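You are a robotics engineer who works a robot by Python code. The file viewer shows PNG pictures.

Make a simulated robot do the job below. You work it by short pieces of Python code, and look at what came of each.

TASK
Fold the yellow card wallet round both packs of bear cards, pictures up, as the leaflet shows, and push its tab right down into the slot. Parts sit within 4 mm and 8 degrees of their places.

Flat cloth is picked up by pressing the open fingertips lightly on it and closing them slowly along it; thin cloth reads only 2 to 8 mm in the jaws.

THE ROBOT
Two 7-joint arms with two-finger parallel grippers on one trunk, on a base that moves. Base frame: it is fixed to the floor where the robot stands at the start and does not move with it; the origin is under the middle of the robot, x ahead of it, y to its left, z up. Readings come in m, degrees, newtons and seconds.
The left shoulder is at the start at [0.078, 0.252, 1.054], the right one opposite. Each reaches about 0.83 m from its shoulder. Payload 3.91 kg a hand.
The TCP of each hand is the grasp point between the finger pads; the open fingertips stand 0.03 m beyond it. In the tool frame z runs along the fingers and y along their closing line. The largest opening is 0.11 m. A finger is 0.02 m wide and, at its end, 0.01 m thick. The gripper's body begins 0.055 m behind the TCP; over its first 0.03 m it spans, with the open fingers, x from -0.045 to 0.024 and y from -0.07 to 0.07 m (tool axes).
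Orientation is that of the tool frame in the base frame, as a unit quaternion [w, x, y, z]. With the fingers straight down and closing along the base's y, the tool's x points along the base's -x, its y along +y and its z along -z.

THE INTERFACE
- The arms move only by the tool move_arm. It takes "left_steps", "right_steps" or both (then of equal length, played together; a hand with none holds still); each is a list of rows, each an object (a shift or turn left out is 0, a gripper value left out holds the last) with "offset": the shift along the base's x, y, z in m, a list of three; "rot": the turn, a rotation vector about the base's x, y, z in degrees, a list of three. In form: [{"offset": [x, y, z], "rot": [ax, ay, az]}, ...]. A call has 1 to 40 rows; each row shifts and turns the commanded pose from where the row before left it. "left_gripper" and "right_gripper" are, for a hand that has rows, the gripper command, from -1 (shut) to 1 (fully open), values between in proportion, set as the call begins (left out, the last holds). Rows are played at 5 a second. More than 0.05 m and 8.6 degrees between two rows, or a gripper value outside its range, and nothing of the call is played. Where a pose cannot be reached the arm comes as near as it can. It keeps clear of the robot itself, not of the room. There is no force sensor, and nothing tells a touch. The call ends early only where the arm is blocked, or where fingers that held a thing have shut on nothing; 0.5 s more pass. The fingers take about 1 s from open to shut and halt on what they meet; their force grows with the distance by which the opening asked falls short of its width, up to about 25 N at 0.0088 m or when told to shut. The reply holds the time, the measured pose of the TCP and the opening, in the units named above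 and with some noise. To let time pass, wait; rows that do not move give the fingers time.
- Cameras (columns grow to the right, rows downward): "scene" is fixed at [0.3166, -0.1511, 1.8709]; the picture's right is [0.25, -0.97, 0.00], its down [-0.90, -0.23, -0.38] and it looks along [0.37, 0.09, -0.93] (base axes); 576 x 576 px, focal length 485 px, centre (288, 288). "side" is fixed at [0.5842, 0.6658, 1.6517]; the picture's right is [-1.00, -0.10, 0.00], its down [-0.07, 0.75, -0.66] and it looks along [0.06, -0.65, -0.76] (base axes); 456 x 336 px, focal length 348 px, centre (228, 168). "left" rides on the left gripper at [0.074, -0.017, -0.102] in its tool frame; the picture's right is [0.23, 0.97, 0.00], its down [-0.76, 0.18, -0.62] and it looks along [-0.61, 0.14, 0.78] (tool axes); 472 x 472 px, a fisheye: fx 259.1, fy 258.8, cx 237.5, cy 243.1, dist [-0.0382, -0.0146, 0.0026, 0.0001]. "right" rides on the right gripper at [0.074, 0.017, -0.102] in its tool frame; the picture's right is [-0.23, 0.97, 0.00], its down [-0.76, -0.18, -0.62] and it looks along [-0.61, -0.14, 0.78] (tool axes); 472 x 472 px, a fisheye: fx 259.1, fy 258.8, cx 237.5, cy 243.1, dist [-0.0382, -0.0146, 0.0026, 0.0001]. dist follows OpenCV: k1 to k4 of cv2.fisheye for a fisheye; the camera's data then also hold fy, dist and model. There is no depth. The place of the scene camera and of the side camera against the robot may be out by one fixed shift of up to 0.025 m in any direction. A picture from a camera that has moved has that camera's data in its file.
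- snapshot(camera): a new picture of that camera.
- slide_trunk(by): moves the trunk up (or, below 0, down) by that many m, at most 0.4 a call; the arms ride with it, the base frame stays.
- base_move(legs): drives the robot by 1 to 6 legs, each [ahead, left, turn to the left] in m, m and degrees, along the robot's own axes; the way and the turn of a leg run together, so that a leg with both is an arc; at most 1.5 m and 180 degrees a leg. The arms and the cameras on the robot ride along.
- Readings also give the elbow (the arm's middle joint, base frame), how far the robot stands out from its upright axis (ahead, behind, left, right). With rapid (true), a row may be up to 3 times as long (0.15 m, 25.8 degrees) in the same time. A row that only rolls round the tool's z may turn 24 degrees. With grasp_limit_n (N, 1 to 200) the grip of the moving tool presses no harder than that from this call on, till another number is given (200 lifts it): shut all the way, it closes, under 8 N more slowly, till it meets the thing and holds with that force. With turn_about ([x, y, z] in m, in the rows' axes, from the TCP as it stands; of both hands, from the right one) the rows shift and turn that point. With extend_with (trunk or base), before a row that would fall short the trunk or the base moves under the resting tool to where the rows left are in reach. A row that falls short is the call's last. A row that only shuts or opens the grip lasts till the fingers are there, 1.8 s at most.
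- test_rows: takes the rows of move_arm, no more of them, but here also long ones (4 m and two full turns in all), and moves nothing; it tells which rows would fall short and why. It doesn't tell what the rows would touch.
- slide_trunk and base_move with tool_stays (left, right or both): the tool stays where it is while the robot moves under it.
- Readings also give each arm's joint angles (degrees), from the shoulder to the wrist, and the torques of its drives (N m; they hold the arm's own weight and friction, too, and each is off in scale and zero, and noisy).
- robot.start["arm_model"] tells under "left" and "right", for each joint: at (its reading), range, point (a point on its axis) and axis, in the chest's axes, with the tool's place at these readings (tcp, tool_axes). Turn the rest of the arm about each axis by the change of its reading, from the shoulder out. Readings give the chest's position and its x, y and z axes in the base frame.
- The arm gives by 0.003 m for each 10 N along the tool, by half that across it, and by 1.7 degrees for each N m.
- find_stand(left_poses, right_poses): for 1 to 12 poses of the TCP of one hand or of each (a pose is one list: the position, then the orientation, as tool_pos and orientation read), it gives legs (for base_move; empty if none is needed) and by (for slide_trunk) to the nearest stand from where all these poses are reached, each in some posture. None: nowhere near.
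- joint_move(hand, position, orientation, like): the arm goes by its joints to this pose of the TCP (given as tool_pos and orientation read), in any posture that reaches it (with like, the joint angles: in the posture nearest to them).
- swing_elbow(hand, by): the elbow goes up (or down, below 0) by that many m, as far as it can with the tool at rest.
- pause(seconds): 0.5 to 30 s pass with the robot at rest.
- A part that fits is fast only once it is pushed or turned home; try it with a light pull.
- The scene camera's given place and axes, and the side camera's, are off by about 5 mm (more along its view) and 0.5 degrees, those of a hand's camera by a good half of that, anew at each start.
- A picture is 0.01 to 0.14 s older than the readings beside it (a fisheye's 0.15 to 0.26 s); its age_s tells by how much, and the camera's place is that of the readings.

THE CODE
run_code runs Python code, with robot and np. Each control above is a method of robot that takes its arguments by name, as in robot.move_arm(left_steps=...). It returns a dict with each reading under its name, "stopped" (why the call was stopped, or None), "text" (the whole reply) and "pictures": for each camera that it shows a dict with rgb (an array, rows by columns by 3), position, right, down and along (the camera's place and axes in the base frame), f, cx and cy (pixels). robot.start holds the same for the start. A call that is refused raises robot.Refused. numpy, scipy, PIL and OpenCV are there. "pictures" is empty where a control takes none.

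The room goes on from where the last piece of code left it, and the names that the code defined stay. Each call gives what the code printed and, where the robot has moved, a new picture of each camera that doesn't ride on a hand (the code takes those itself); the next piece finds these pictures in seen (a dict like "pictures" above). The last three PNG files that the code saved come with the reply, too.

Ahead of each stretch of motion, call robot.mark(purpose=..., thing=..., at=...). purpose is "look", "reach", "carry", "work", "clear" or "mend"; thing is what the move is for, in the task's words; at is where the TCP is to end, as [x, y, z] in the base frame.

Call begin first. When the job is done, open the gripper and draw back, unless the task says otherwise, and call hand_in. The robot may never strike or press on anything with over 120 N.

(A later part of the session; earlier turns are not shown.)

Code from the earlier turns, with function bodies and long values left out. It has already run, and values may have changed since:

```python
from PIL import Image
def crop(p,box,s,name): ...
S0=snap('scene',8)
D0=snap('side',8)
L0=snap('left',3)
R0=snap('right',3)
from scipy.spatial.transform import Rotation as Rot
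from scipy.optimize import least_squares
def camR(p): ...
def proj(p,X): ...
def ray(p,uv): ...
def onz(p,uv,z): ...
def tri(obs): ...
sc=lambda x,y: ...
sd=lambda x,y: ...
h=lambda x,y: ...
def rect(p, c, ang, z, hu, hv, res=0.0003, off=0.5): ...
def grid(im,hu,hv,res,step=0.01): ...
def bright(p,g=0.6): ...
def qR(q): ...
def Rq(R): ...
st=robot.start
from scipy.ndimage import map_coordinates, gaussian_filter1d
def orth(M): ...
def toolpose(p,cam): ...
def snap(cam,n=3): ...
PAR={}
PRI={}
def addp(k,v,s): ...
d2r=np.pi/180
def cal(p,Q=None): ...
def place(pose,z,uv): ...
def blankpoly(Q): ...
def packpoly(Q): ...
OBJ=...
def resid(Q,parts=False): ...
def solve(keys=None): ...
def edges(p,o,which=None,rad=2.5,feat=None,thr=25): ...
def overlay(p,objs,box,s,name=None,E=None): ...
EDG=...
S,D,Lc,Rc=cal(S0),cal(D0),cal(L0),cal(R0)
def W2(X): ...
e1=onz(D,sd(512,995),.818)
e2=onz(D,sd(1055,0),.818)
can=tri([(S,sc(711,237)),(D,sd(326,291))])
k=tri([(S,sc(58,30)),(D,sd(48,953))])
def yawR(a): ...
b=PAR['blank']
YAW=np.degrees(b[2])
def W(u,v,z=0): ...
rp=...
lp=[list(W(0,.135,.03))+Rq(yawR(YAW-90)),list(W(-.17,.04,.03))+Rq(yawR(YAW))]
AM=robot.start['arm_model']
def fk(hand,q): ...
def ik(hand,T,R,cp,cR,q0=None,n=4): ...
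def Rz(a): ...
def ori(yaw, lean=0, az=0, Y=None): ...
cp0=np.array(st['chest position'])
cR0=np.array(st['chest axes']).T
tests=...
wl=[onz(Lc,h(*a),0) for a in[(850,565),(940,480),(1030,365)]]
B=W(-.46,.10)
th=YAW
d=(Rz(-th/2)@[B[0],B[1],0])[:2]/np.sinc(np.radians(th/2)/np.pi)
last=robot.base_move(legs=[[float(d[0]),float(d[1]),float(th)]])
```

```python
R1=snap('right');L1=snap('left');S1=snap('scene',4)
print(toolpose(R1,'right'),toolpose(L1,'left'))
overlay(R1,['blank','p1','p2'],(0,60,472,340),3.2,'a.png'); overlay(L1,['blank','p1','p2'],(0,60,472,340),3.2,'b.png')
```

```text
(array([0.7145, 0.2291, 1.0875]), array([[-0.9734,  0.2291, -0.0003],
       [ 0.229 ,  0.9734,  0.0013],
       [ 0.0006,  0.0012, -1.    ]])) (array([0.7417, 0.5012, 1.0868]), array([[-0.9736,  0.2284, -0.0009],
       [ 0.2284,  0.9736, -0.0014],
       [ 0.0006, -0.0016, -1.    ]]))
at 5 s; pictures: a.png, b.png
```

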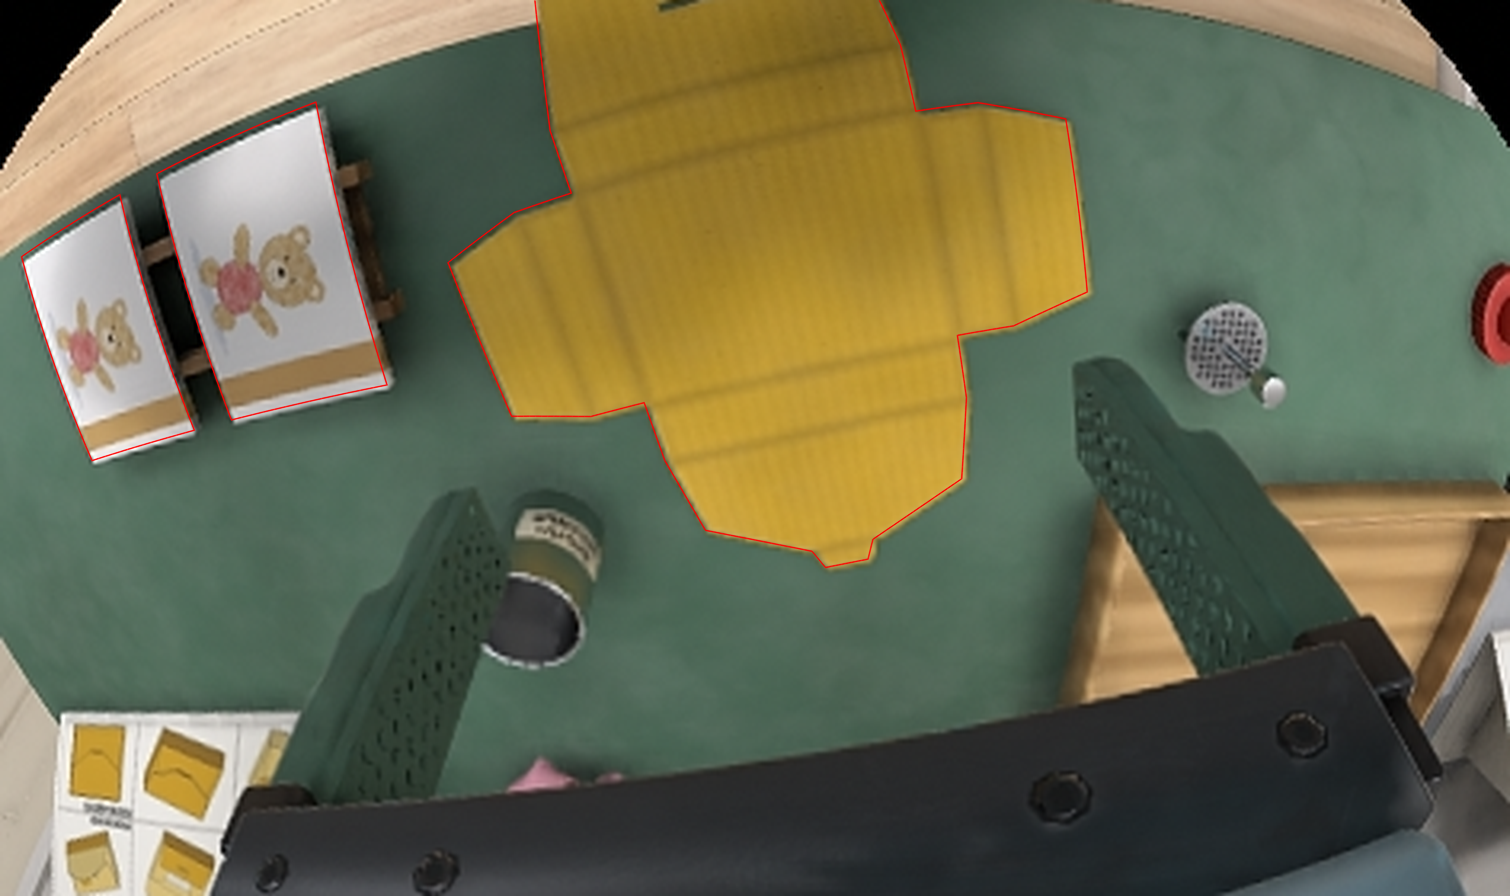

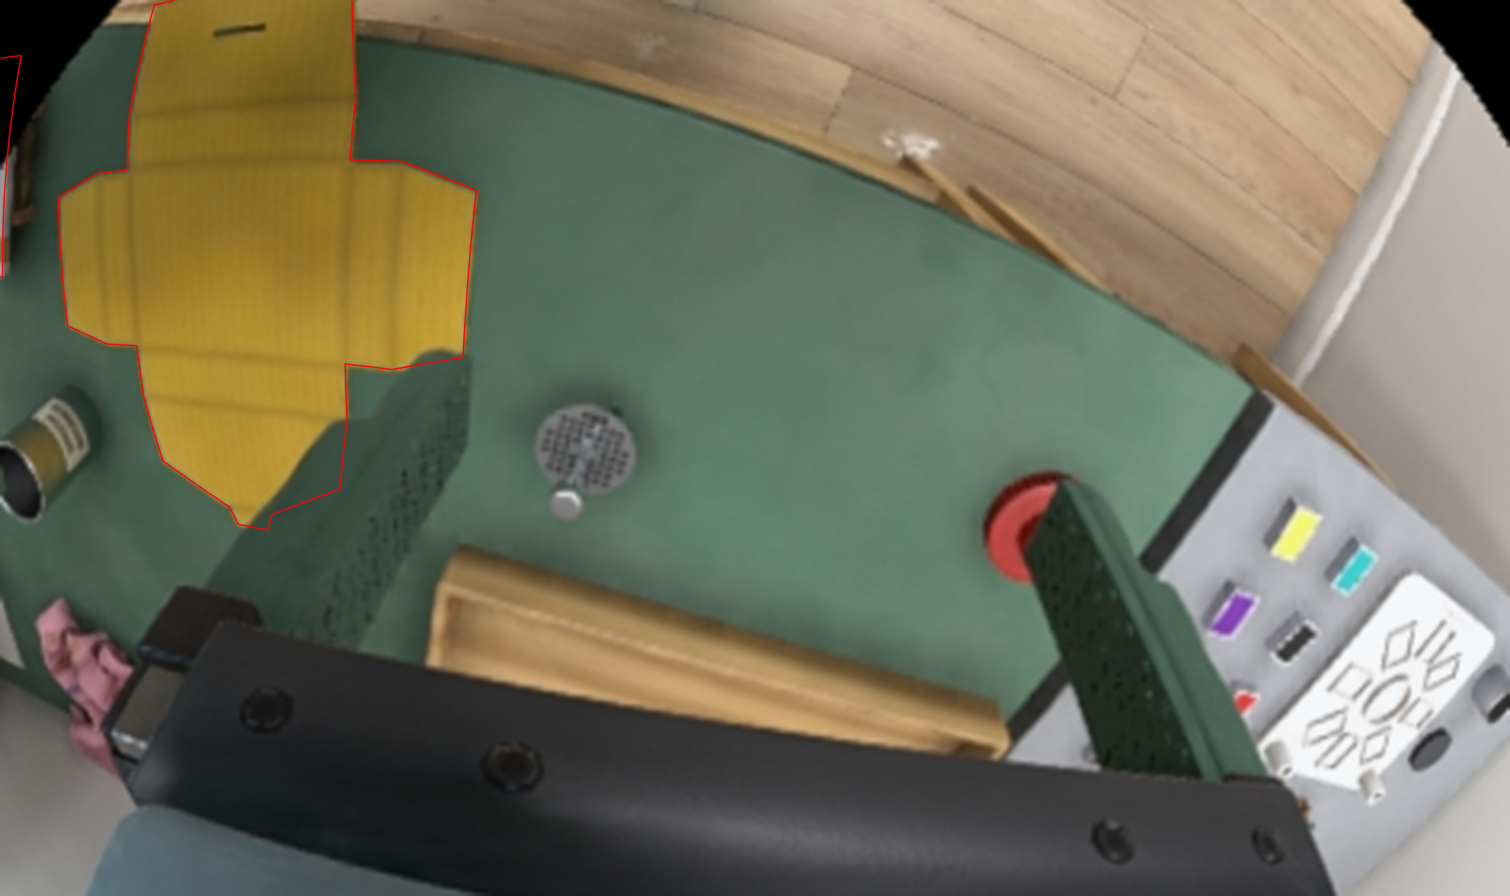

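```python
import re, inspect
def edges(p,o,which=None,rad=2.5,feat=None,thr=12,minr=85):
    q=cal(p); V=OBJ[o](PAR); im=p['flt']; res=[]
    F=feat(im) if feat else ((im[...,0]-im[...,2]) if o.startswith('blank') else im[...,0])
    for i in (which if which is not None else range(len(V))):
        A=V[i];B=V[(i+1)%len(V)]; L=np.linalg.norm(np.diff(proj(q,[A,B]),axis=0))
        if L<8: continue
        t=np.linspace(2.5/L,1-2.5/L,max(4,int(L/1.2))); uv=proj(q,A+t[:,None]*(B-A)); tg=proj(q,A+(t[:,None]+.001)*(B-A))-uv
        tg/=np.linalg.norm(tg,axis=1)[:,None]; n=np.c_[tg[:,1],-tg[:,0]]
        outw=np.cross([0,0,1],B-A); ow=proj(q,A+t[:,None]*(B-A)+outw*.01)-uv; n*=np.sign((n*ow).sum(1))[:,None]
        s=np.arange(-rad-1.5,rad+1.5+1e-6,.1); Pp=uv[:,None]+s[None,:,None]*n[:,None]-.5
        pr=map_coordinates(F,[Pp[...,1],Pp[...,0]],order=1,mode='nearest'); g=-gaussian_filter1d(pr,5,axis=1,order=1)*10
        j=g[:,15:-15].argmax(1)+15; gm=g[np.arange(len(t)),j]; off=s[j]
        pi=(uv+(off-2)[:,None]*n-.5); inn=map_coordinates(im[...,0],[pi[:,1],pi[:,0]],order=1)
        ok=(gm>thr)&(np.abs(off)<rad-.05)&(inn>minr)
        if ok.sum()<max(3,.25*len(t)): continue
        for it in range(3):
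            cf=np.polyfit(t[ok],off[ok],1) if it else [0,np.median(off[ok])]
            ok2=ok&(np.abs(off-np.polyval(cf,t))<(.5 if it else 1.2))
            if ok2.sum()<3: break
            ok=ok2
        cf=np.polyfit(t[ok],off[ok],1); ii=np.where(ok)[0]; ii=ii[[len(ii)//6,-1-len(ii)//6]]
        facing=np.dot(outw,q['position']-A)>0
        res.append((p,o+('_b' if facing else ''),i,t[ii],uv[ii]+np.polyval(cf,t[ii])[:,None]*n[ii],n[ii],(.2 if ok.sum()>12 else .35)*(3 if facing and o[0]=='p' else 1)))
    return res
addp('tb',[.001],[.001]); addp('tp',[.003],[.003])
OBJ['blank_b']=lambda Q:OBJ['blank'](Q)-[0,0,Q['tb'][0]]
OBJ['p1_b']=lambda Q:OBJ['p1'](Q)-[0,0,Q['tp'][0]]; OBJ['p2_b']=lambda Q:OBJ['p2'](Q)-[0,0,Q['tp'][0]]
def addview(p,name,objs,s=(.0004,.06)):
    if p['cam'] in('left','right'): p['id']=name; addp(name,np.zeros(6),[s[0]]*3+[s[1]*d2r]*3)
    for o in objs:
        EDG.extend(edges(p,*o) if isinstance(o,tuple) else edges(p,o))
EDG.clear()
addview(S0,'',['blank','p1',('p2',[0,1])]); addview(D0,'',['blank','p1','p2']); addview(S1,'',['p2'])
addview(R0,'R0',['p2',('p1',[1,2]),('blank',[0,23,22,3,4,18])]); addview(L0,'L0',[('blank',[0,23,22,21,20,19]),('p2',[1,2])])
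addview(R1,'R1',['blank','p1','p2']); addview(L1,'L1',[('blank',[0,1,2,3,4,5,6,7]+list(range(11,24)))])
def report(keys=None):
    sg=solve(keys)
    for k in sg: print(k,np.round(PAR[k]*1000,1),'+-',np.round(sg[k]*1000,1))
    print('edge rms',np.std(np.concatenate(resid(PAR,True)['edg'])))
report()
# ---- motion helpers
from scipy.interpolate import PchipInterpolator
from scipy.spatial.transform import Slerp
CMD={'right':list(toolpose(R1,'right')),'left':list(toolpose(L1,'left'))}
def path(hand,way,n,ease=True):
    Ts=np.array([CMD[hand][0]]+[w[0] for w in way]); Rs=Rot.from_matrix([CMD[hand][1]]+[w[1] for w in way])
    ds=np.linalg.norm(np.diff(Ts,axis=0),axis=1)+.12*(Rs[1:]*Rs[:-1].inv()).magnitude()+1e-6
    s=np.r_[0,np.cumsum(ds)]/ds.sum(); s[-1]=1; t=np.linspace(0,1,n+1)[1:]
    if ease: t=t-.7*np.sin(2*np.pi*t)/(2*np.pi)
    t=np.clip(t,0,1)
    return list(zip(PchipInterpolator(s,Ts)(t),Slerp(s,Rs)(t).as_matrix()))
def rows(hand,poses):
    T,R=CMD[hand]; out=[]
    for t,r in poses:
        out.append({'offset':[float(a) for a in t-T],'rot':[float(a) for a in Rot.from_matrix(r@R.T).as_rotvec(degrees=True)]}); T,R=t,r
    return out
def play(test=False,show=True,**kw):
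    global last
    a={}; P={h_:kw.pop(h_) for h_ in('left','right') if h_ in kw}
    for h_,p in P.items(): a[h_+'_steps']=rows(h_,p)
    if test:
        for k,v in a.items(): print(k,len(v),'max',max(np.linalg.norm(r['offset']) for r in v),max(np.linalg.norm(r['rot']) for r in v))
        print(robot.test_rows(**a)['text']); return
    last=robot.move_arm(**a,**kw)
    for h_,p in P.items(): CMD[h_]=[np.array(p[-1][0]),np.array(p[-1][1])]
    extra=[l for l in last['text'].split('\n') if not re.match(r'(clock|left_|right_|trunk|robot x|stands|chest)',l)]
    if show or last['stopped']:
        print('t',last['clock'],'stopped',last['stopped'],extra)
        for h_ in P: print(' ',h_,'cmd',CMD[h_][0],'read',np.array(last[h_+'_tool_pos']),'w',last[h_+'_gripper_width'],'q',last[h_+'_joint angles'],'tq',last[h_+'_joint torques'])
    return last
def tcp(tip,R): return (np.array(tip,float)-R[:,2]*.03,R)
def mark(p,t,at): robot.mark(purpose=p,thing=t,at=[float(a) for a in at])
p1=PAR['p1']; Rg=yawR(np.degrees(p1[2])); tgt=tcp([p1[0],p1[1],PAR['zp'][0]+.025],Rg)
P_=path('right',[(tgt[0]+[.01,.03,.09],Rg),tgt],13)
play(test=True,right=P_)
```

```text
shift [  2.4 -10.4 -25.1] +- [3.4 3.8 4.6]
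scene [ 2.   1.9  0.7  7.3  8.2 -1. ] +- [3.5 3.3 4.3 2.1 2.9 1.4]
side [-1.5  1.4 -1.3  3.1 -1.7 -1.7] +- [3.3 3.4 4.6 2.3 2.3 1.7]
left [-1.  -0.4  3.8  4.9  3.3  1.7] +- [0.3 0.4 0.6 1.6 1.4 1.3]
right [-1.3 -1.8  6.3  2.7  4.3 -3.1] +- [0.3 0.4 0.5 1.8 1.3 1.1]
fing [ 9.4 29.8] +- [0.1 0.5]
blank [ 743.7  218.2 -218.8] +- [0.6 0.4 1.2]
zb [819.] +- [0.9]
bd [ 56.5  77.4  55.4 105.7 145.5  43.5  87.8 153.3  65.1  89.6 136.   69.4 163.7  17.  175.9  12. ] +- [2.  0.2 0.1 0.6 0.2 0.2 0.9 0.3 0.2 1.3 0.4 0.3 1.1 1.9 0.5 2. ]
p1 [ 613.9    8.7 -365.7] +- [0.6 0.5 3.3]
p2 [ 565.4 -118.3 -365.9] +- [0.6 0.5 2.5]
zp [840.9] +- [0.9]
pd [73.2 52.3] +- [0.2 0.2]
tb [0.4] +- [0.5]
tp [1.5] +- [0.8]
R0 [-0.   0.1  0.   0.4 -0.5  0.2] +- [0.4 0.4 0.4 1.  0.9 0.8]
L0 [-0.   0.1  0.   0.4  0.2  0.6] +- [0.4 0.4 0.4 0.9 0.9 1. ]
R1 [-0.3 -0.5  0.1 -0.6  1.1 -0.7] +- [0.4 0.4 0.3 1.  1.  0.9]
L1 [ 0.1  0.2 -0.1  0.1 -0.4  0.1] +- [0.4 0.4 0.4 0.9 0.9 0.9]
edge rms 0.5586973308839349
right_steps 13 max 0.04104354313620336 1.3876954961189005
every row is in reach
at 5 s; pictures: scene, side
```

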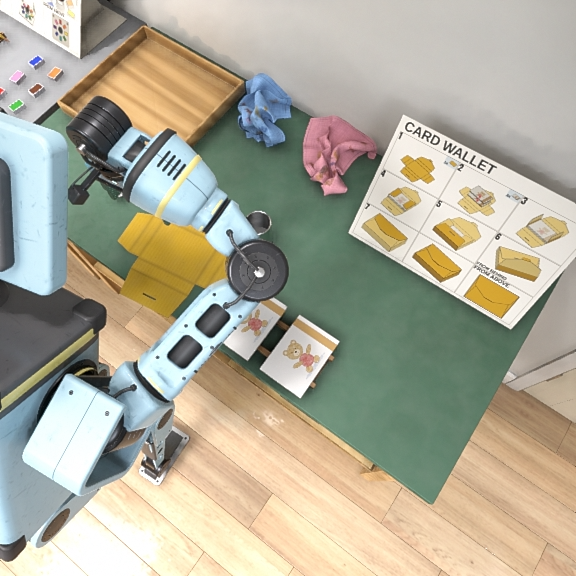

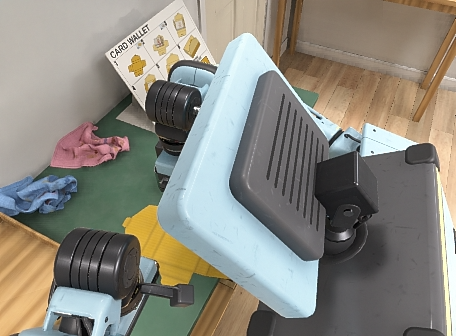

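```python
mark('reach','first pack of bear cards',tgt[0]-[0,0,.03])
play(right=P_)
R2=snap('right'); print(toolpose(R2,'right'))
overlay(R2,['blank','p1','p2'],(0,20,472,340),3.2,'a.png'); crop(R2,(100,40,400,300),5,'b.png')
```

```text
t 7.4 stopped None ["right joints allow a turn about the tool's z of: [280.0, -50.0]"]
  right cmd [0.6139 0.0087 0.8959] read [0.6126 0.0075 0.8952] w 0.1101 q [125.9, 75.0, -86.6, 133.5, -84.9, 94.1, -113.7] tq [10.59, -0.36, 6.3, 0.12, -0.08, -0.07, 0.07]
(array([0.6141, 0.0082, 0.8967]), array([[-0.934 ,  0.3574, -0.0022],
       [ 0.3574,  0.934 ,  0.0024],
       [ 0.0029,  0.0015, -1.    ]]))
at 7 s; pictures: scene, side, a.png, b.png
```

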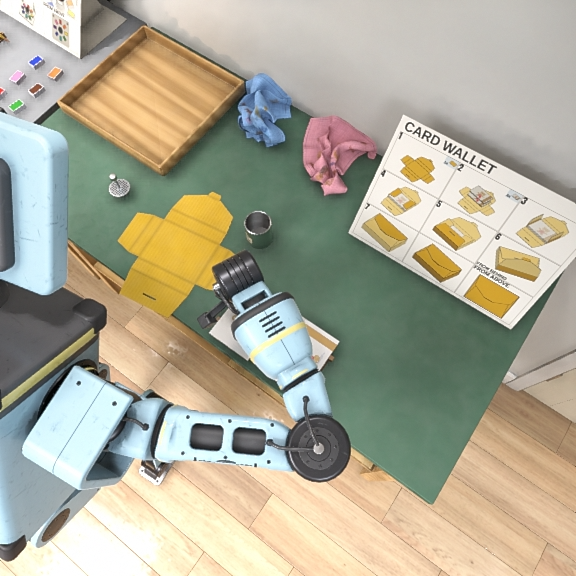

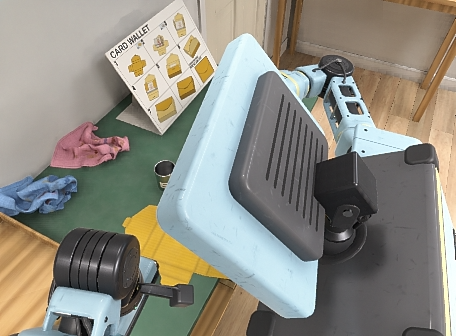

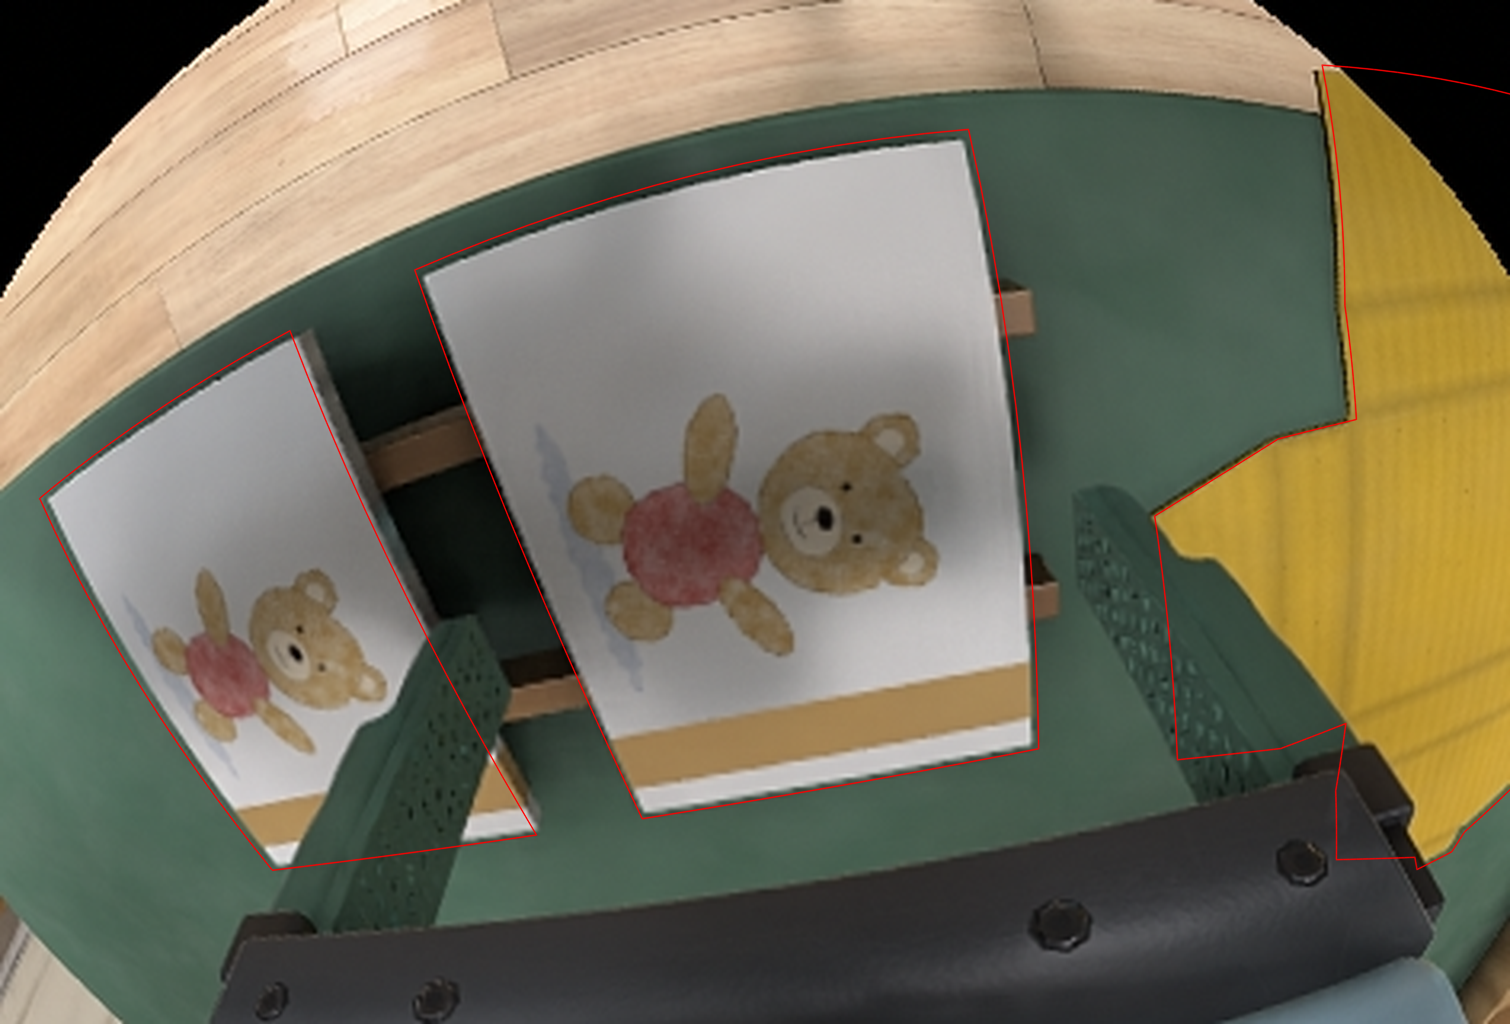

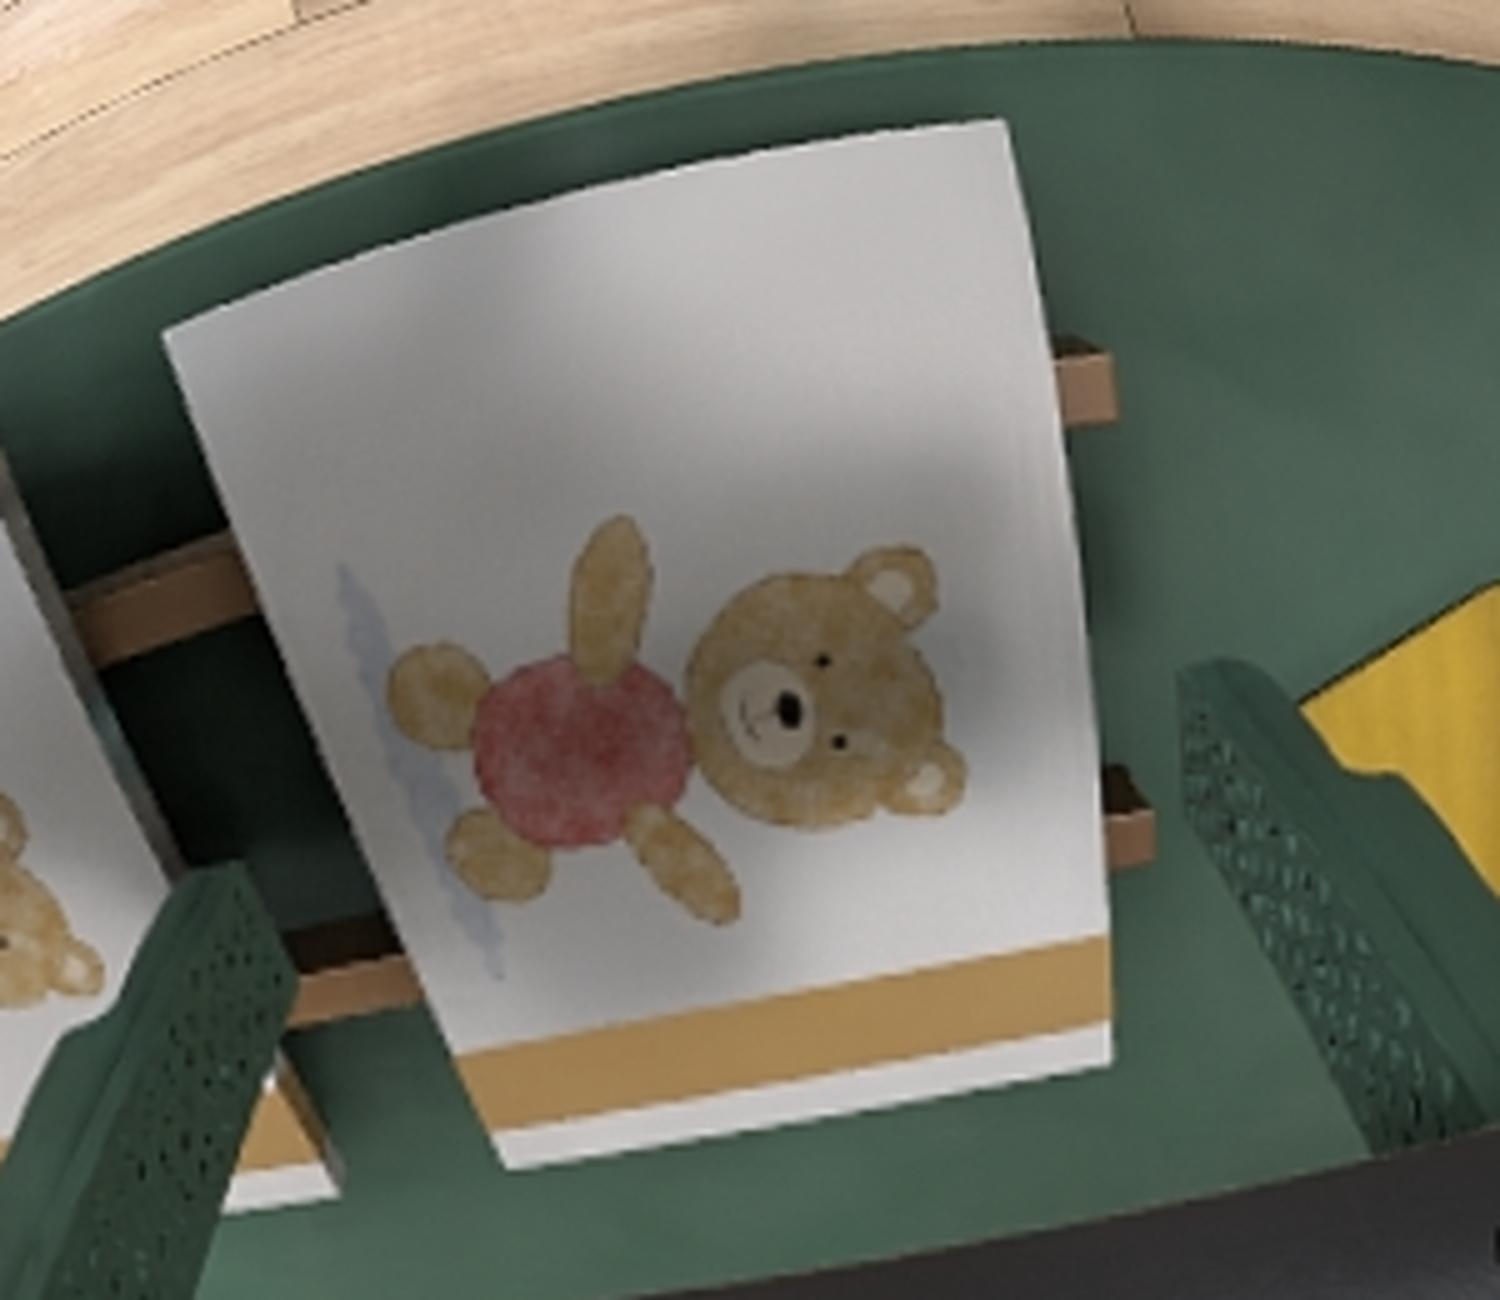

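```python
OBJ['blank_b']=OBJ['blank']
addview(R2,'R2',[('p1',None,5),('p2',[2,3],5),('blank',[22,21,20,19],4)])
report()
overlay(R2,['blank','p1','p2'],(0,20,472,340),3.2,'a.png',EDG)
im1=overlay({**R2,'rgb':bright(R2)},['p2',OBJ['p2'](PAR)-[0,0,.005]],(70,110,150,200),9)
im2=overlay({**R2,'rgb':bright(R2)},[OBJ['blank'](PAR)-[0,0,.004]],(370,30,450,120),9)
Image.fromarray(np.hstack([im1,im2])).save('b.png')
print(R2['rgb'][48,406:418].T)
```

```text
shift [  1.9 -12.  -24.5] +- [3.4 3.8 4.6]
scene [ 2.7  2.   0.9  6.5  9.6 -0.9] +- [3.6 3.3 4.4 2.1 2.9 1.3]
side [-1.4  1.8 -2.6  4.8 -0.3 -1.9] +- [3.2 3.5 4.7 2.3 2.2 1.6]
left [-1.1 -0.5  4.   5.6  2.3  1.2] +- [0.3 0.4 0.6 1.5 1.3 1.2]
right [-1.6 -2.   6.2  3.8  3.2 -3.3] +- [0.2 0.4 0.5 1.4 1.1 1.1]
fing [ 9.4 29.8] +- [0.1 0.5]
blank [ 744.4  218.4 -218.4] +- [0.5 0.3 1.2]
zb [818.] +- [0.8]
bd [ 56.5  77.6  55.6 105.9 145.8  43.6  88.  153.6  65.2  89.9 136.4  69.6 164.1  17.2 176.3  12. ] +- [2.  0.1 0.1 0.6 0.2 0.2 0.9 0.2 0.2 1.3 0.4 0.3 1.1 2.  0.4 2. ]
p1 [ 614.7    8.1 -366. ] +- [0.5 0.4 1.8]
p2 [ 566.1 -118.9 -365.7] +- [0.5 0.5 2.2]
zp [839.3] +- [0.8]
pd [73.2 52.2] +- [0.2 0.1]
tb [1.] +- [1.]
tp [1.6] +- [0.8]
R0 [-0.2 -0.1  0.3 -0.4  0.5 -0.1] +- [0.4 0.4 0.4 0.9 0.9 0.8]
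L0 [-0.1  0.   0.2  0.2  0.4  0.3] +- [0.4 0.4 0.4 0.9 0.9 0.9]
R1 [-0.3 -0.6  0.5 -0.6  0.4 -0.9] +- [0.3 0.4 0.4 1.  0.8 0.8]
L1 [ 0.4  0.4 -0.1  0.4 -0.7  0.3] +- [0.4 0.4 0.4 1.  1.  0.9]
R2 [ 0.   0.3 -2.1  0.9 -0.2  0.5] +- [0.3 0.3 0.5 1.  0.9 0.8]
edge rms 0.6006032533496408
[[177 180 182 183 186 183  48 157 154 155 157 157]
 [151 152 154 156 161 160  25 131 125 125 126 126]
 [123 125 126 128 133 130   0  68  47  42  42  42]]
at 7 s; pictures: a.png, b.png
```

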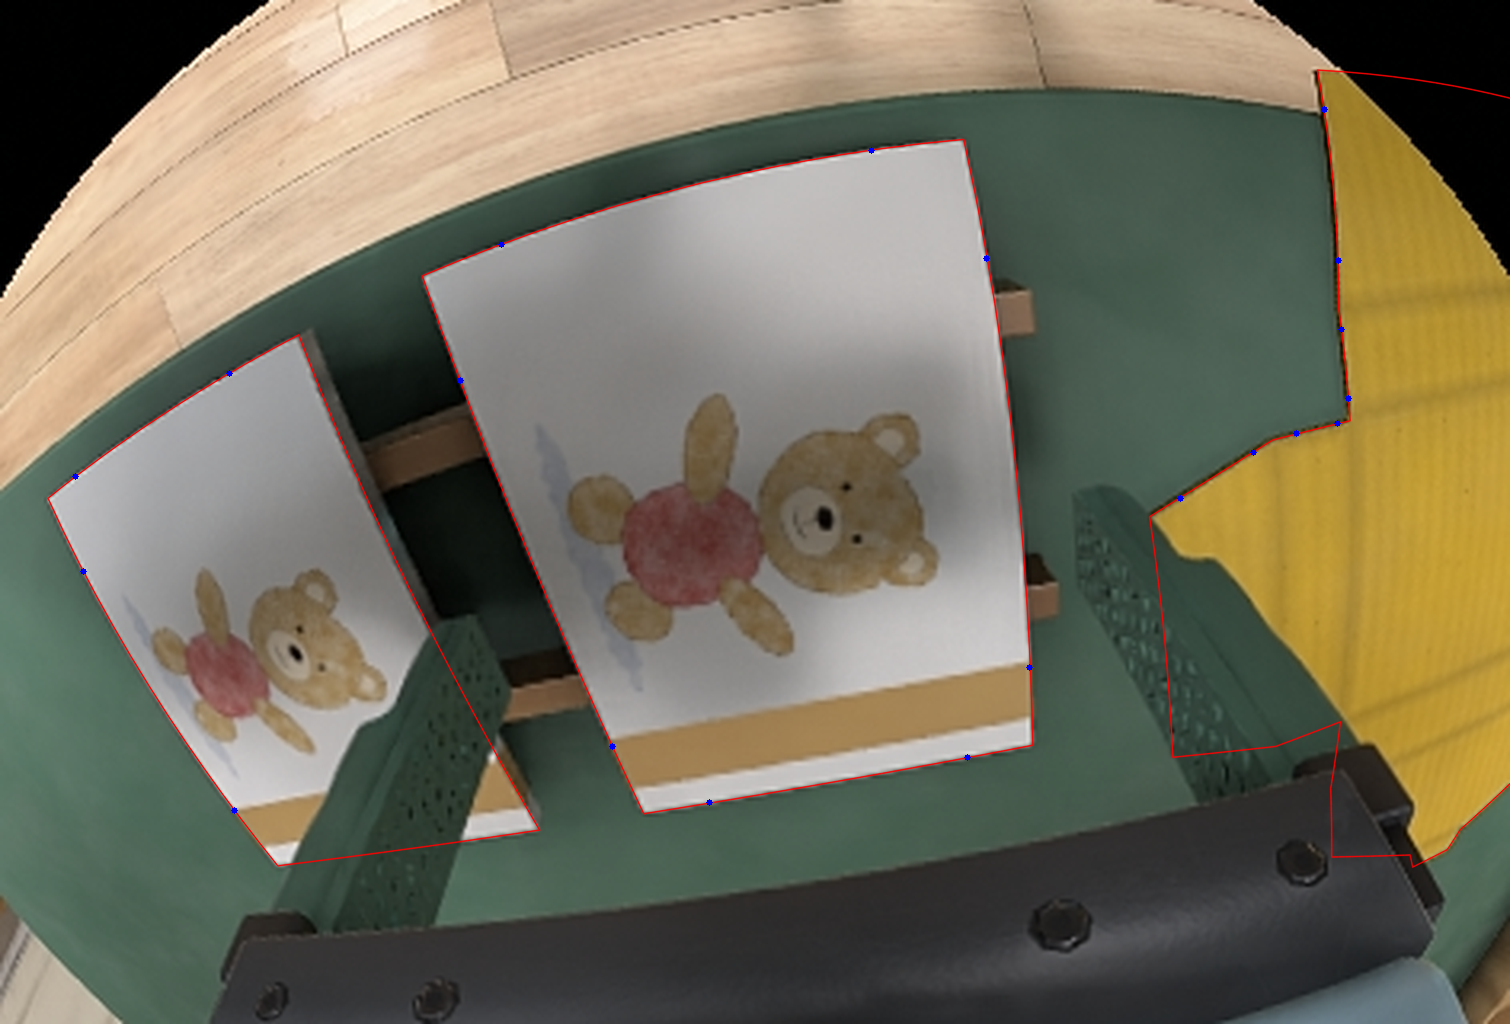

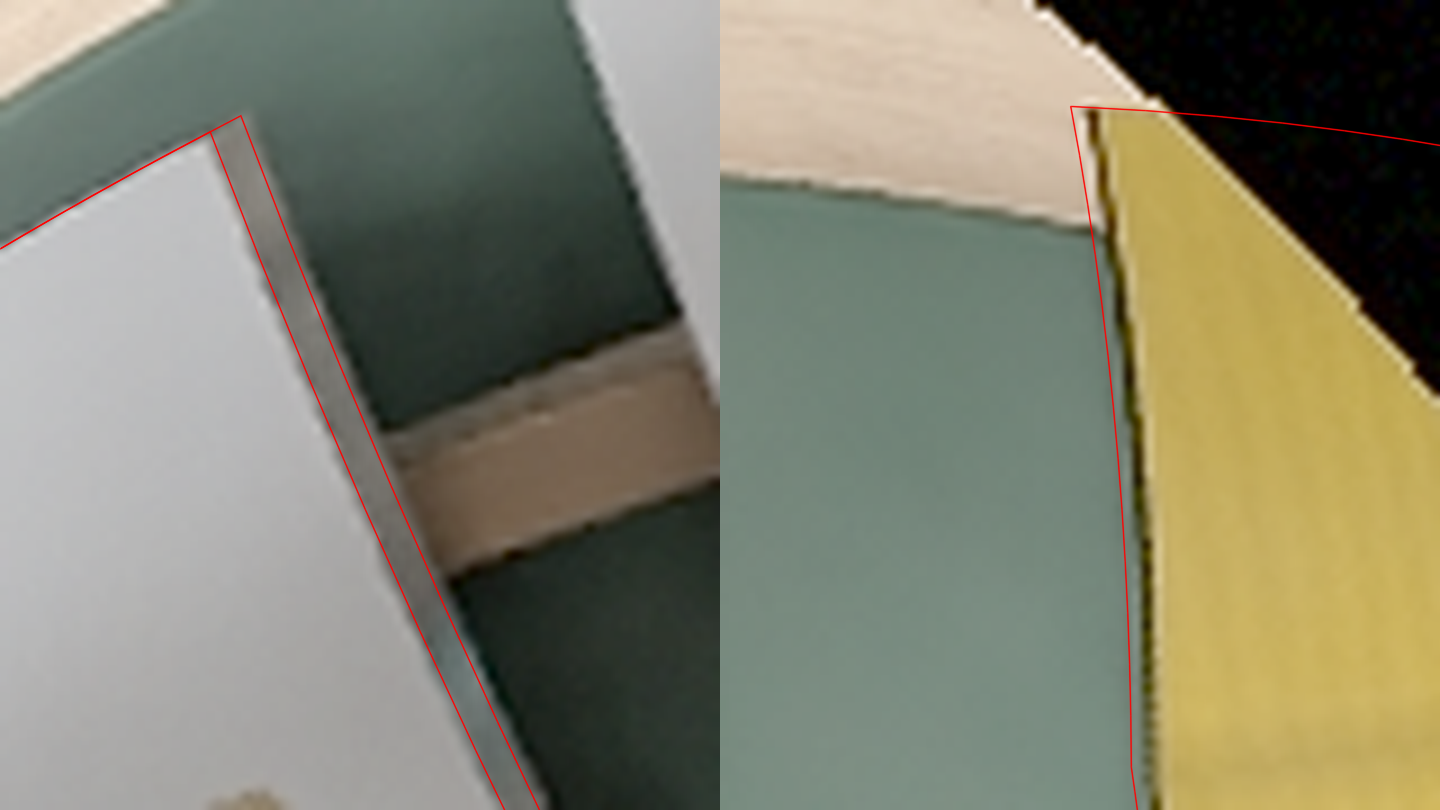

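```python
print(R2['age_s'])
r=robot.pause(seconds=.5); print(r['clock'],r['right_tool_pos'],r['right_orientation'],r['left_tool_pos'])
R2b=snap('right'); print(toolpose(R2b,'right'),R2b['age_s'])
R2b['id']='R2'
for a,b in zip(edges(R2,'p1',None,5),edges(R2b,'p1',None,5)): print(((a[4]-b[4])*a[5]).sum(1))
```

```text
0.174
7.9 [0.6127, 0.0075, 0.8954] [0.001, 0.181, 0.983, 0.0] [0.7402, 0.5017, 1.086]
(array([0.6143, 0.0083, 0.8968]), array([[-0.9338,  0.3579, -0.0011],
       [ 0.3579,  0.9338,  0.0024],
       [ 0.0019,  0.0018, -1.    ]])) 0.186
[-2.9354 -2.4449]
[-2.5281 -2.4174]
[-0.7051 -1.021 ]
[-0.8326 -1.0401]
at 8 s; pictures: scene, side
```

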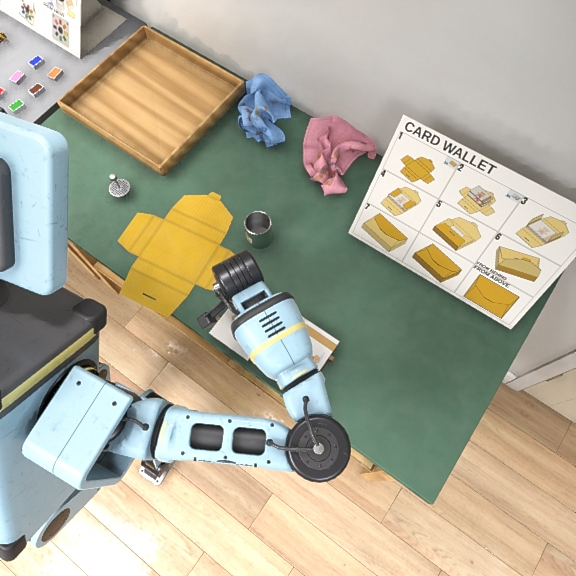

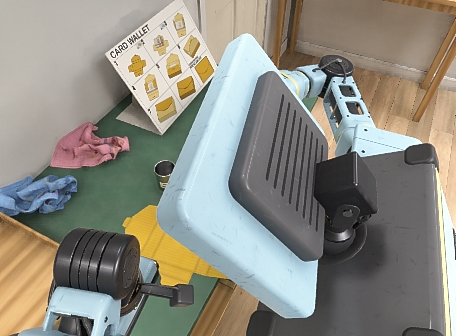

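```python
EDG[:]=[e for e in EDG if e[0] is not R2]
PRI['R1'][1][:3]=.001; PRI['L1'][1][:3]=.001
PRI['tp'][1][:]=.0005; PRI['tp'][0][:]=.001
addview(R2b,'R2',[('p1',None,5),('p2',[2,3],5),('blank',[22,21,20,19],4)])
report()
im1=overlay({**R2b,'rgb':bright(R2b)},['p2',OBJ['p2'](PAR)-[0,0,.006]],(70,110,150,200),9)
im2=overlay({**R2b,'rgb':bright(R2b)},['p2',OBJ['p2'](PAR)-[0,0,.006]],(120,220,200,310),9)
Image.fromarray(np.hstack([im1,im2])).save('b.png')
def truepose(p):
    # tool pose including this view's fitted correction
    q=cal(p); q0=cal({k:v for k,v in p.items() if k!='id'}); T,R=toolpose(p,p['cam']); M=camR(q).T@camR(q0)
    return q['position']+M@(T-q0['position']),M@R
T,R=truepose(R2b); print(T,(OBJ['p1'](PAR)-T)@R)
```

```text
shift [  1.7 -11.7 -23.8] +- [3.4 3.7 4.6]
scene [ 2.   1.7  1.8  6.2  9.3 -0.5] +- [3.5 3.3 4.4 2.1 2.9 1.5]
side [-1.1  1.2 -1.7  4.9  0.3 -1.9] +- [3.2 3.4 4.6 2.3 2.3 1.7]
left [-1.2 -0.6  3.8  6.7  2.3  1.6] +- [0.3 0.4 0.6 1.7 1.4 1.3]
right [-1.6 -2.2  6.3  5.4  2.7 -3.1] +- [0.2 0.4 0.5 1.4 1.2 1.2]
fing [ 9.4 29.8] +- [0.1 0.5]
blank [ 744.3  218.6 -218. ] +- [0.6 0.4 1.4]
zb [819.7] +- [0.8]
bd [ 56.5  77.4  55.5 105.7 145.6  43.5  87.8 153.3  65.1  89.9 136.2  69.5 163.9  17.1 176.1  12. ] +- [2.  0.1 0.1 0.6 0.2 0.2 0.9 0.3 0.2 1.3 0.4 0.3 1.1 1.9 0.5 2. ]
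p1 [ 614.9    8.6 -365.3] +- [0.5 0.4 1.9]
p2 [ 566.4 -118.2 -365.4] +- [0.5 0.4 2.2]
zp [840.9] +- [0.8]
pd [73.1 52.2] +- [0.2 0.1]
tb [1.] +- [1.]
tp [1.2] +- [0.4]
R0 [ 0.1  0.2  0.1  0.2 -0.2 -0.4] +- [0.4 0.4 0.4 0.9 0.8 0.8]
L0 [-0.1  0.4  0.1  1.2  0.4  0.4] +- [0.4 0.4 0.4 1.1 0.9 1. ]
R1 [-0.3 -0.3 -0.6 -0.4  0.4 -0.9] +- [0.5 0.5 0.5 1.  0.9 0.8]
L1 [ 0.4  1.1 -0.8 -0.4 -0.5  0.3] +- [0.7 0.8 0.7 1.  1.  0.9]
R2 [-0.4 -0.7  0.1  0.1  0.3  0.9] +- [0.4 0.4 0.3 0.9 0.9 0.9]
edge rms 0.59127005446426
[0.6137 0.0082 0.8964] [[ 0.072   0.0529  0.0557]
 [-0.0742  0.0529  0.0554]
 [-0.0742 -0.0514  0.0553]
 [ 0.072  -0.0515  0.0556]]
at 8 s; pictures: b.png
```

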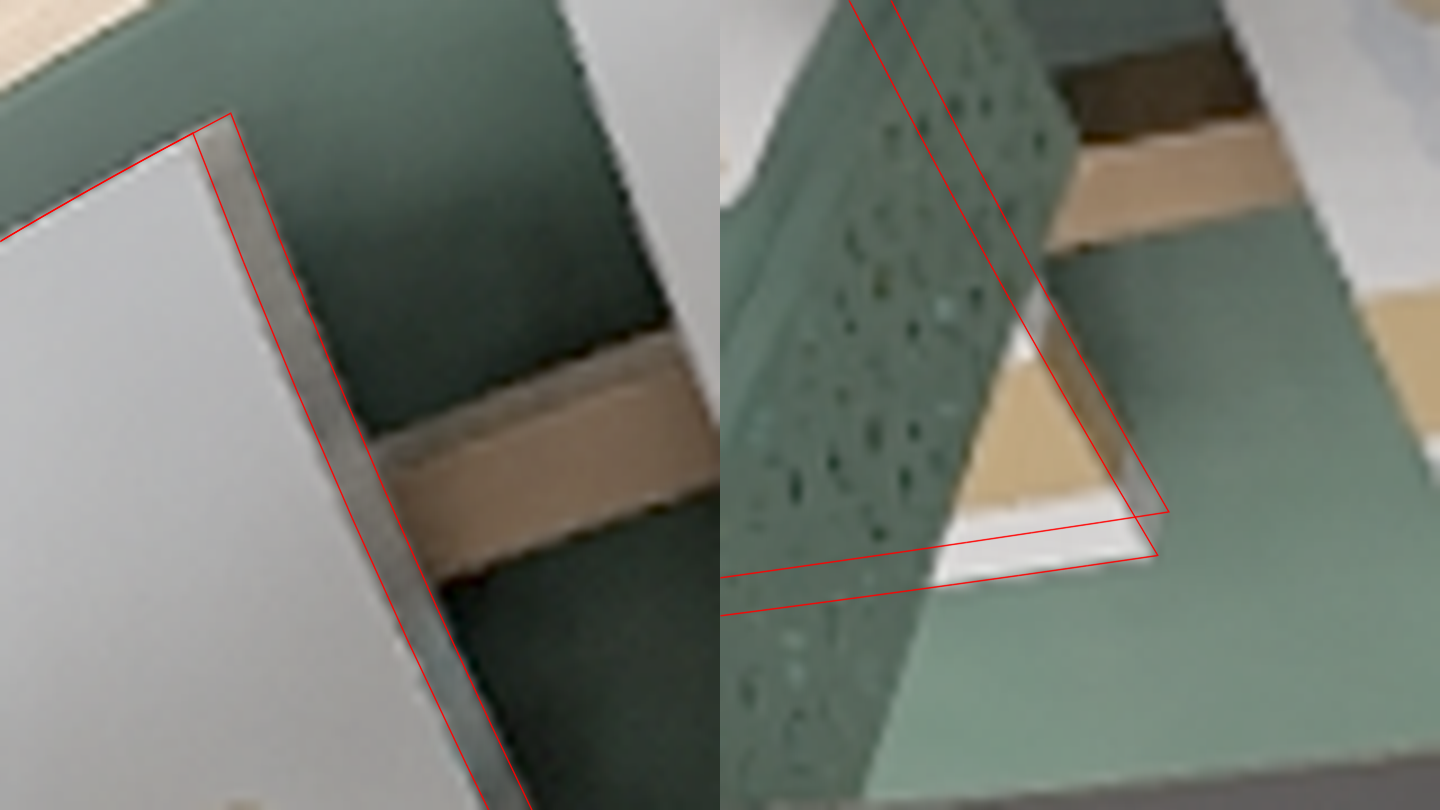

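```python
def hold(P,n=1): return P+[P[-1]]*n
def still(hand,n=1): return [tuple(CMD[hand])]*n
d=R@np.array([-.0011,.0007,.0309])
g1=(CMD['right'][0]+d,CMD['right'][1])
mark('reach','first pack of bear cards',g1[0])
play(right=path('right',[g1],4))
play(right=still('right'),right_gripper=-1,grasp_limit_n=12)
R3=snap('right'); print(toolpose(R3,'right'))
overlay(R3,['blank','p1','p2'],(0,20,472,340),3.2,'a.png')
```

```text
t 9.0 stopped None ["right joints allow a turn about the tool's z of: [280.0, -50.0]"]
  right cmd [0.6152 0.009  0.865 ] read [0.6122 0.0085 0.864 ] w 0.1101 q [121.7, 75.2, -88.5, 133.8, -89.9, 90.5, -113.8] tq [10.25, -0.56, 5.99, 0.47, -0.1, -0.02, 0.07]
t 10.1 stopped None ["right joints allow a turn about the tool's z of: [280.0, -50.0]"]
  right cmd [0.6152 0.009  0.865 ] read [0.6123 0.0085 0.8641] w 0.1036 q [121.7, 75.2, -88.5, 133.8, -89.9, 90.5, -113.8] tq [10.31, 0.2, 6.12, 0.74, -0.11, 0.05, 0.04]
(array([0.6132, 0.0074, 0.8647]), array([[-0.9342,  0.3567, -0.001 ],
       [ 0.3567,  0.9342,  0.0005],
       [ 0.0011,  0.0001, -1.    ]]))
at 10 s; pictures: scene, side, a.png
```

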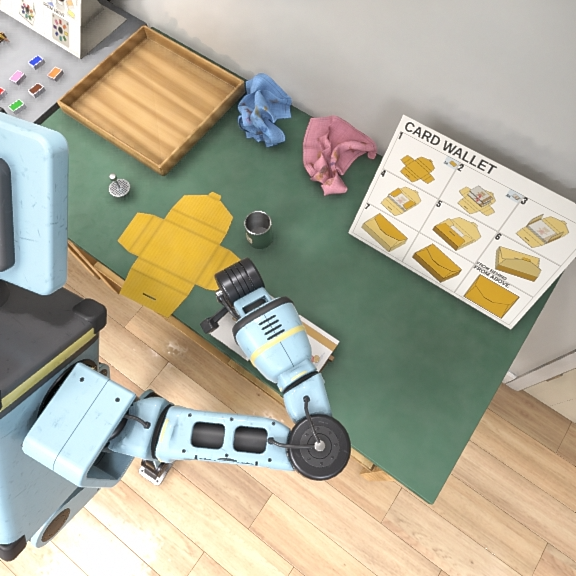

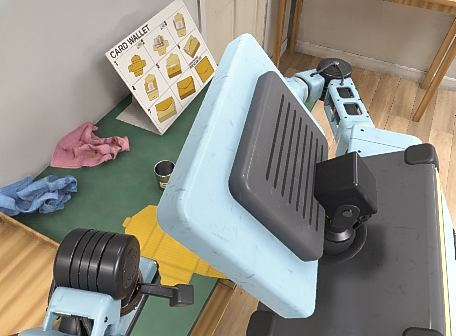

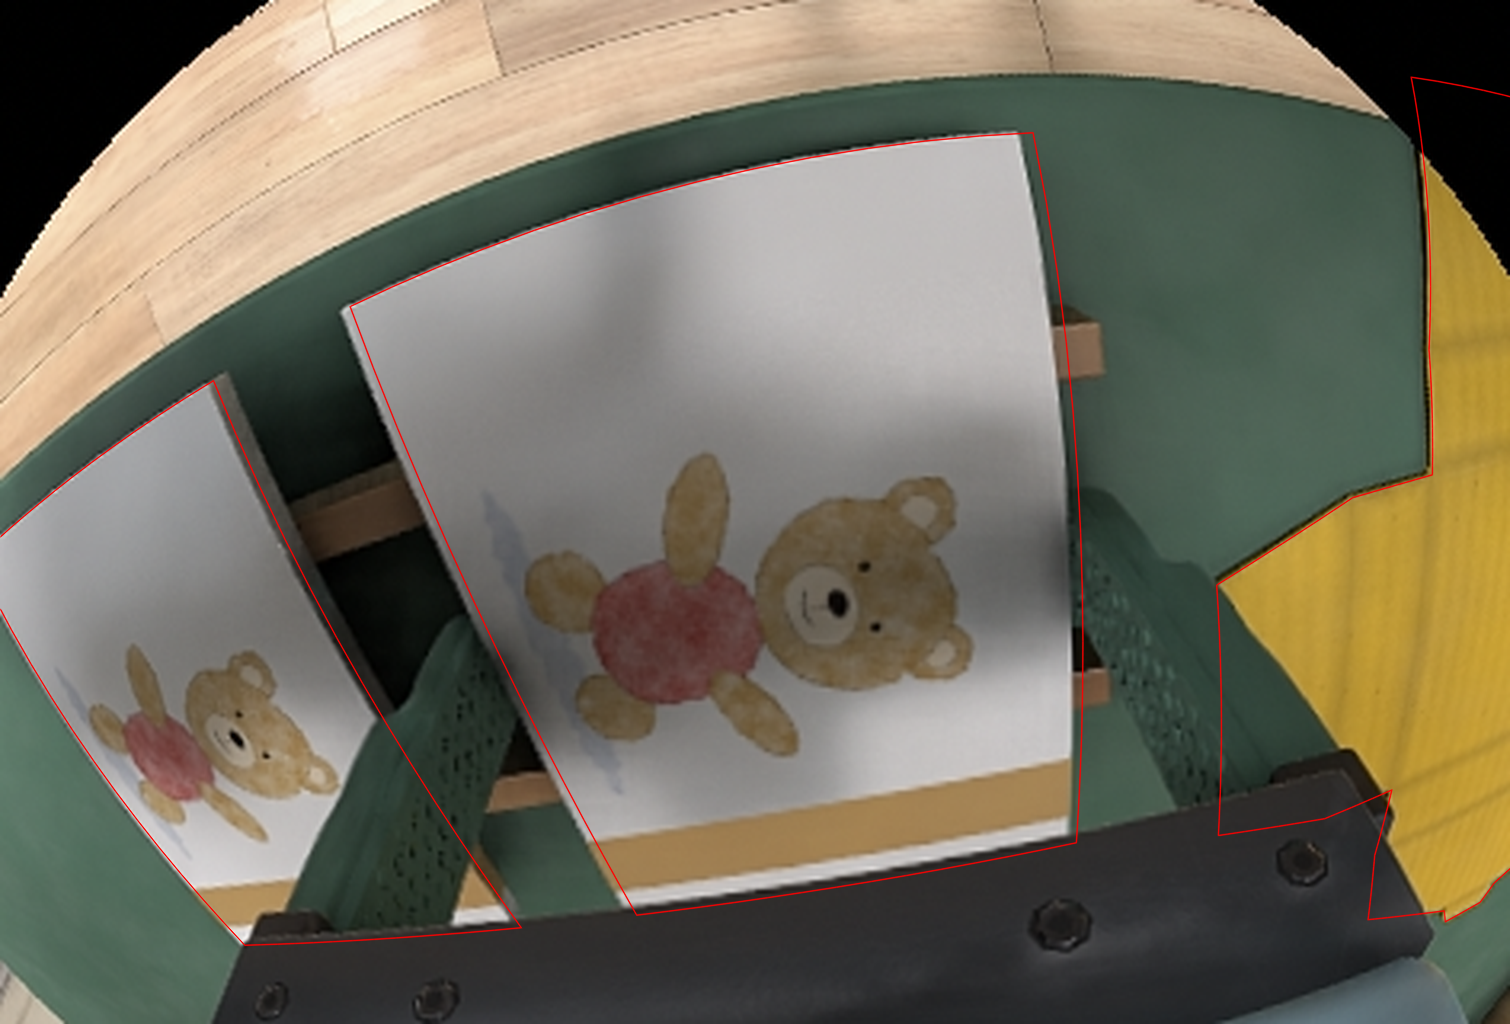

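```python
def fitobj(p,name,poly,T0,R0_,which=None,free=(0,1,2,3,4,5),rads=(7,3,2),sig=(.005,.005,.005,.03,.03,.05),**kw):
    # pose of a flat outline from one or more pictures
    ps=p if isinstance(p,list) else [(p,which)]; x=np.zeros(6); free=list(free); P3=np.c_[poly,np.zeros(len(poly))]
    def V(x): return T0+x[:3]+P3@(Rot.from_rotvec(x[3:]).as_matrix()@R0_).T
    for rad in rads:
        OBJ[name]=lambda Q,v=V(x):v; E=[e for p_,w in ps for e in edges(p_,name,w,rad,**kw)]; C={id(p_):cal(p_) for p_,w in ps}
        def f(y):
            z=x.copy(); z[free]=y; v=V(z)
            return np.concatenate([((proj(C[id(p_)],v[i]+t[:,None]*(v[(i+1)%len(v)]-v[i]))-uv)*n).sum(1)/.25 for p_,o,i,t,uv,n,s in E]+[z/np.array(sig)])
        r=least_squares(f,x[free],x_scale=.001,loss='soft_l1'); x[free]=r.x
    del OBJ[name]
    return T0+x[:3],Rot.from_rotvec(x[3:]).as_matrix()@R0_,V(x),(len(E),round(float(np.std(r.fun)),2))
eul=lambda R:np.round(Rot.from_matrix(R).as_euler('xyz',degrees=True),2)
T,R=toolpose(R3,'right'); p1=PAR['p1']
Tp,Rp,V,inf=fitobj(R3,'px',packpoly(PAR),np.array([p1[0],p1[1],PAR['zp'][0]]),Rz(np.degrees(p1[2])),[0,2,3],free=(0,1,2,5))
print(Tp,eul(Rp),inf,'in tool',R.T@(Tp-T),eul(R))
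inT=R.T@(Tp-T); inR=R.T@Rp
YAW=np.degrees(PAR['blank'][2]); ZB=PAR['zb'][0]
Rt=Rz(YAW-90)@inR.T; Tt=np.array([*PAR['blank'][:2],ZB+.0063])-Rt@inT
c=CMD['right']
P_=hold(path('right',[(c[0]+[0,0,.022],c[1]),((c[0]+Tt)/2+[-.01,.005,.055],Rz(-41)@c[1]),(Tt+[0,0,.03],Rt),(Tt+[0,0,.008],Rt)],19),2)
mark('carry','first pack of bear cards',Tt)
print(max(np.linalg.norm(r['rot']) for r in rows('right',P_)))
play(right=P_)
R4=snap('right'); L4=snap('left'); print(toolpose(R4,'right'))
overlay(R4,['blank'],(0,0,472,340),3.2,'a.png'); overlay(L4,['blank'],(0,40,200,240),5,'b.png')
```

```text
[0.614  0.0068 0.8406] [  0.     0.   -20.91] (3, 0.29) in tool [-0.001  -0.0003  0.0241] [179.99  -0.07 159.1 ]
8.02799005642389
t 14.4 stopped None ["right joints allow a turn about the tool's z of: [180.0, -160.0]"]
  right cmd [0.7448 0.2195 0.8581] read [0.7427 0.2206 0.8573] w 0.1035 q [123.7, 28.5, -92.6, 110.7, -89.8, 87.5, -8.8] tq [18.26, -0.29, 7.45, 0.47, -0.03, -0.01, 0.04]
(array([0.7435, 0.219 , 0.8575]), array([[ 0.2143,  0.9768,  0.0003],
       [ 0.9767, -0.2143,  0.0053],
       [ 0.0052, -0.0008, -1.    ]]))
at 14 s; pictures: scene, side, a.png, b.png
```

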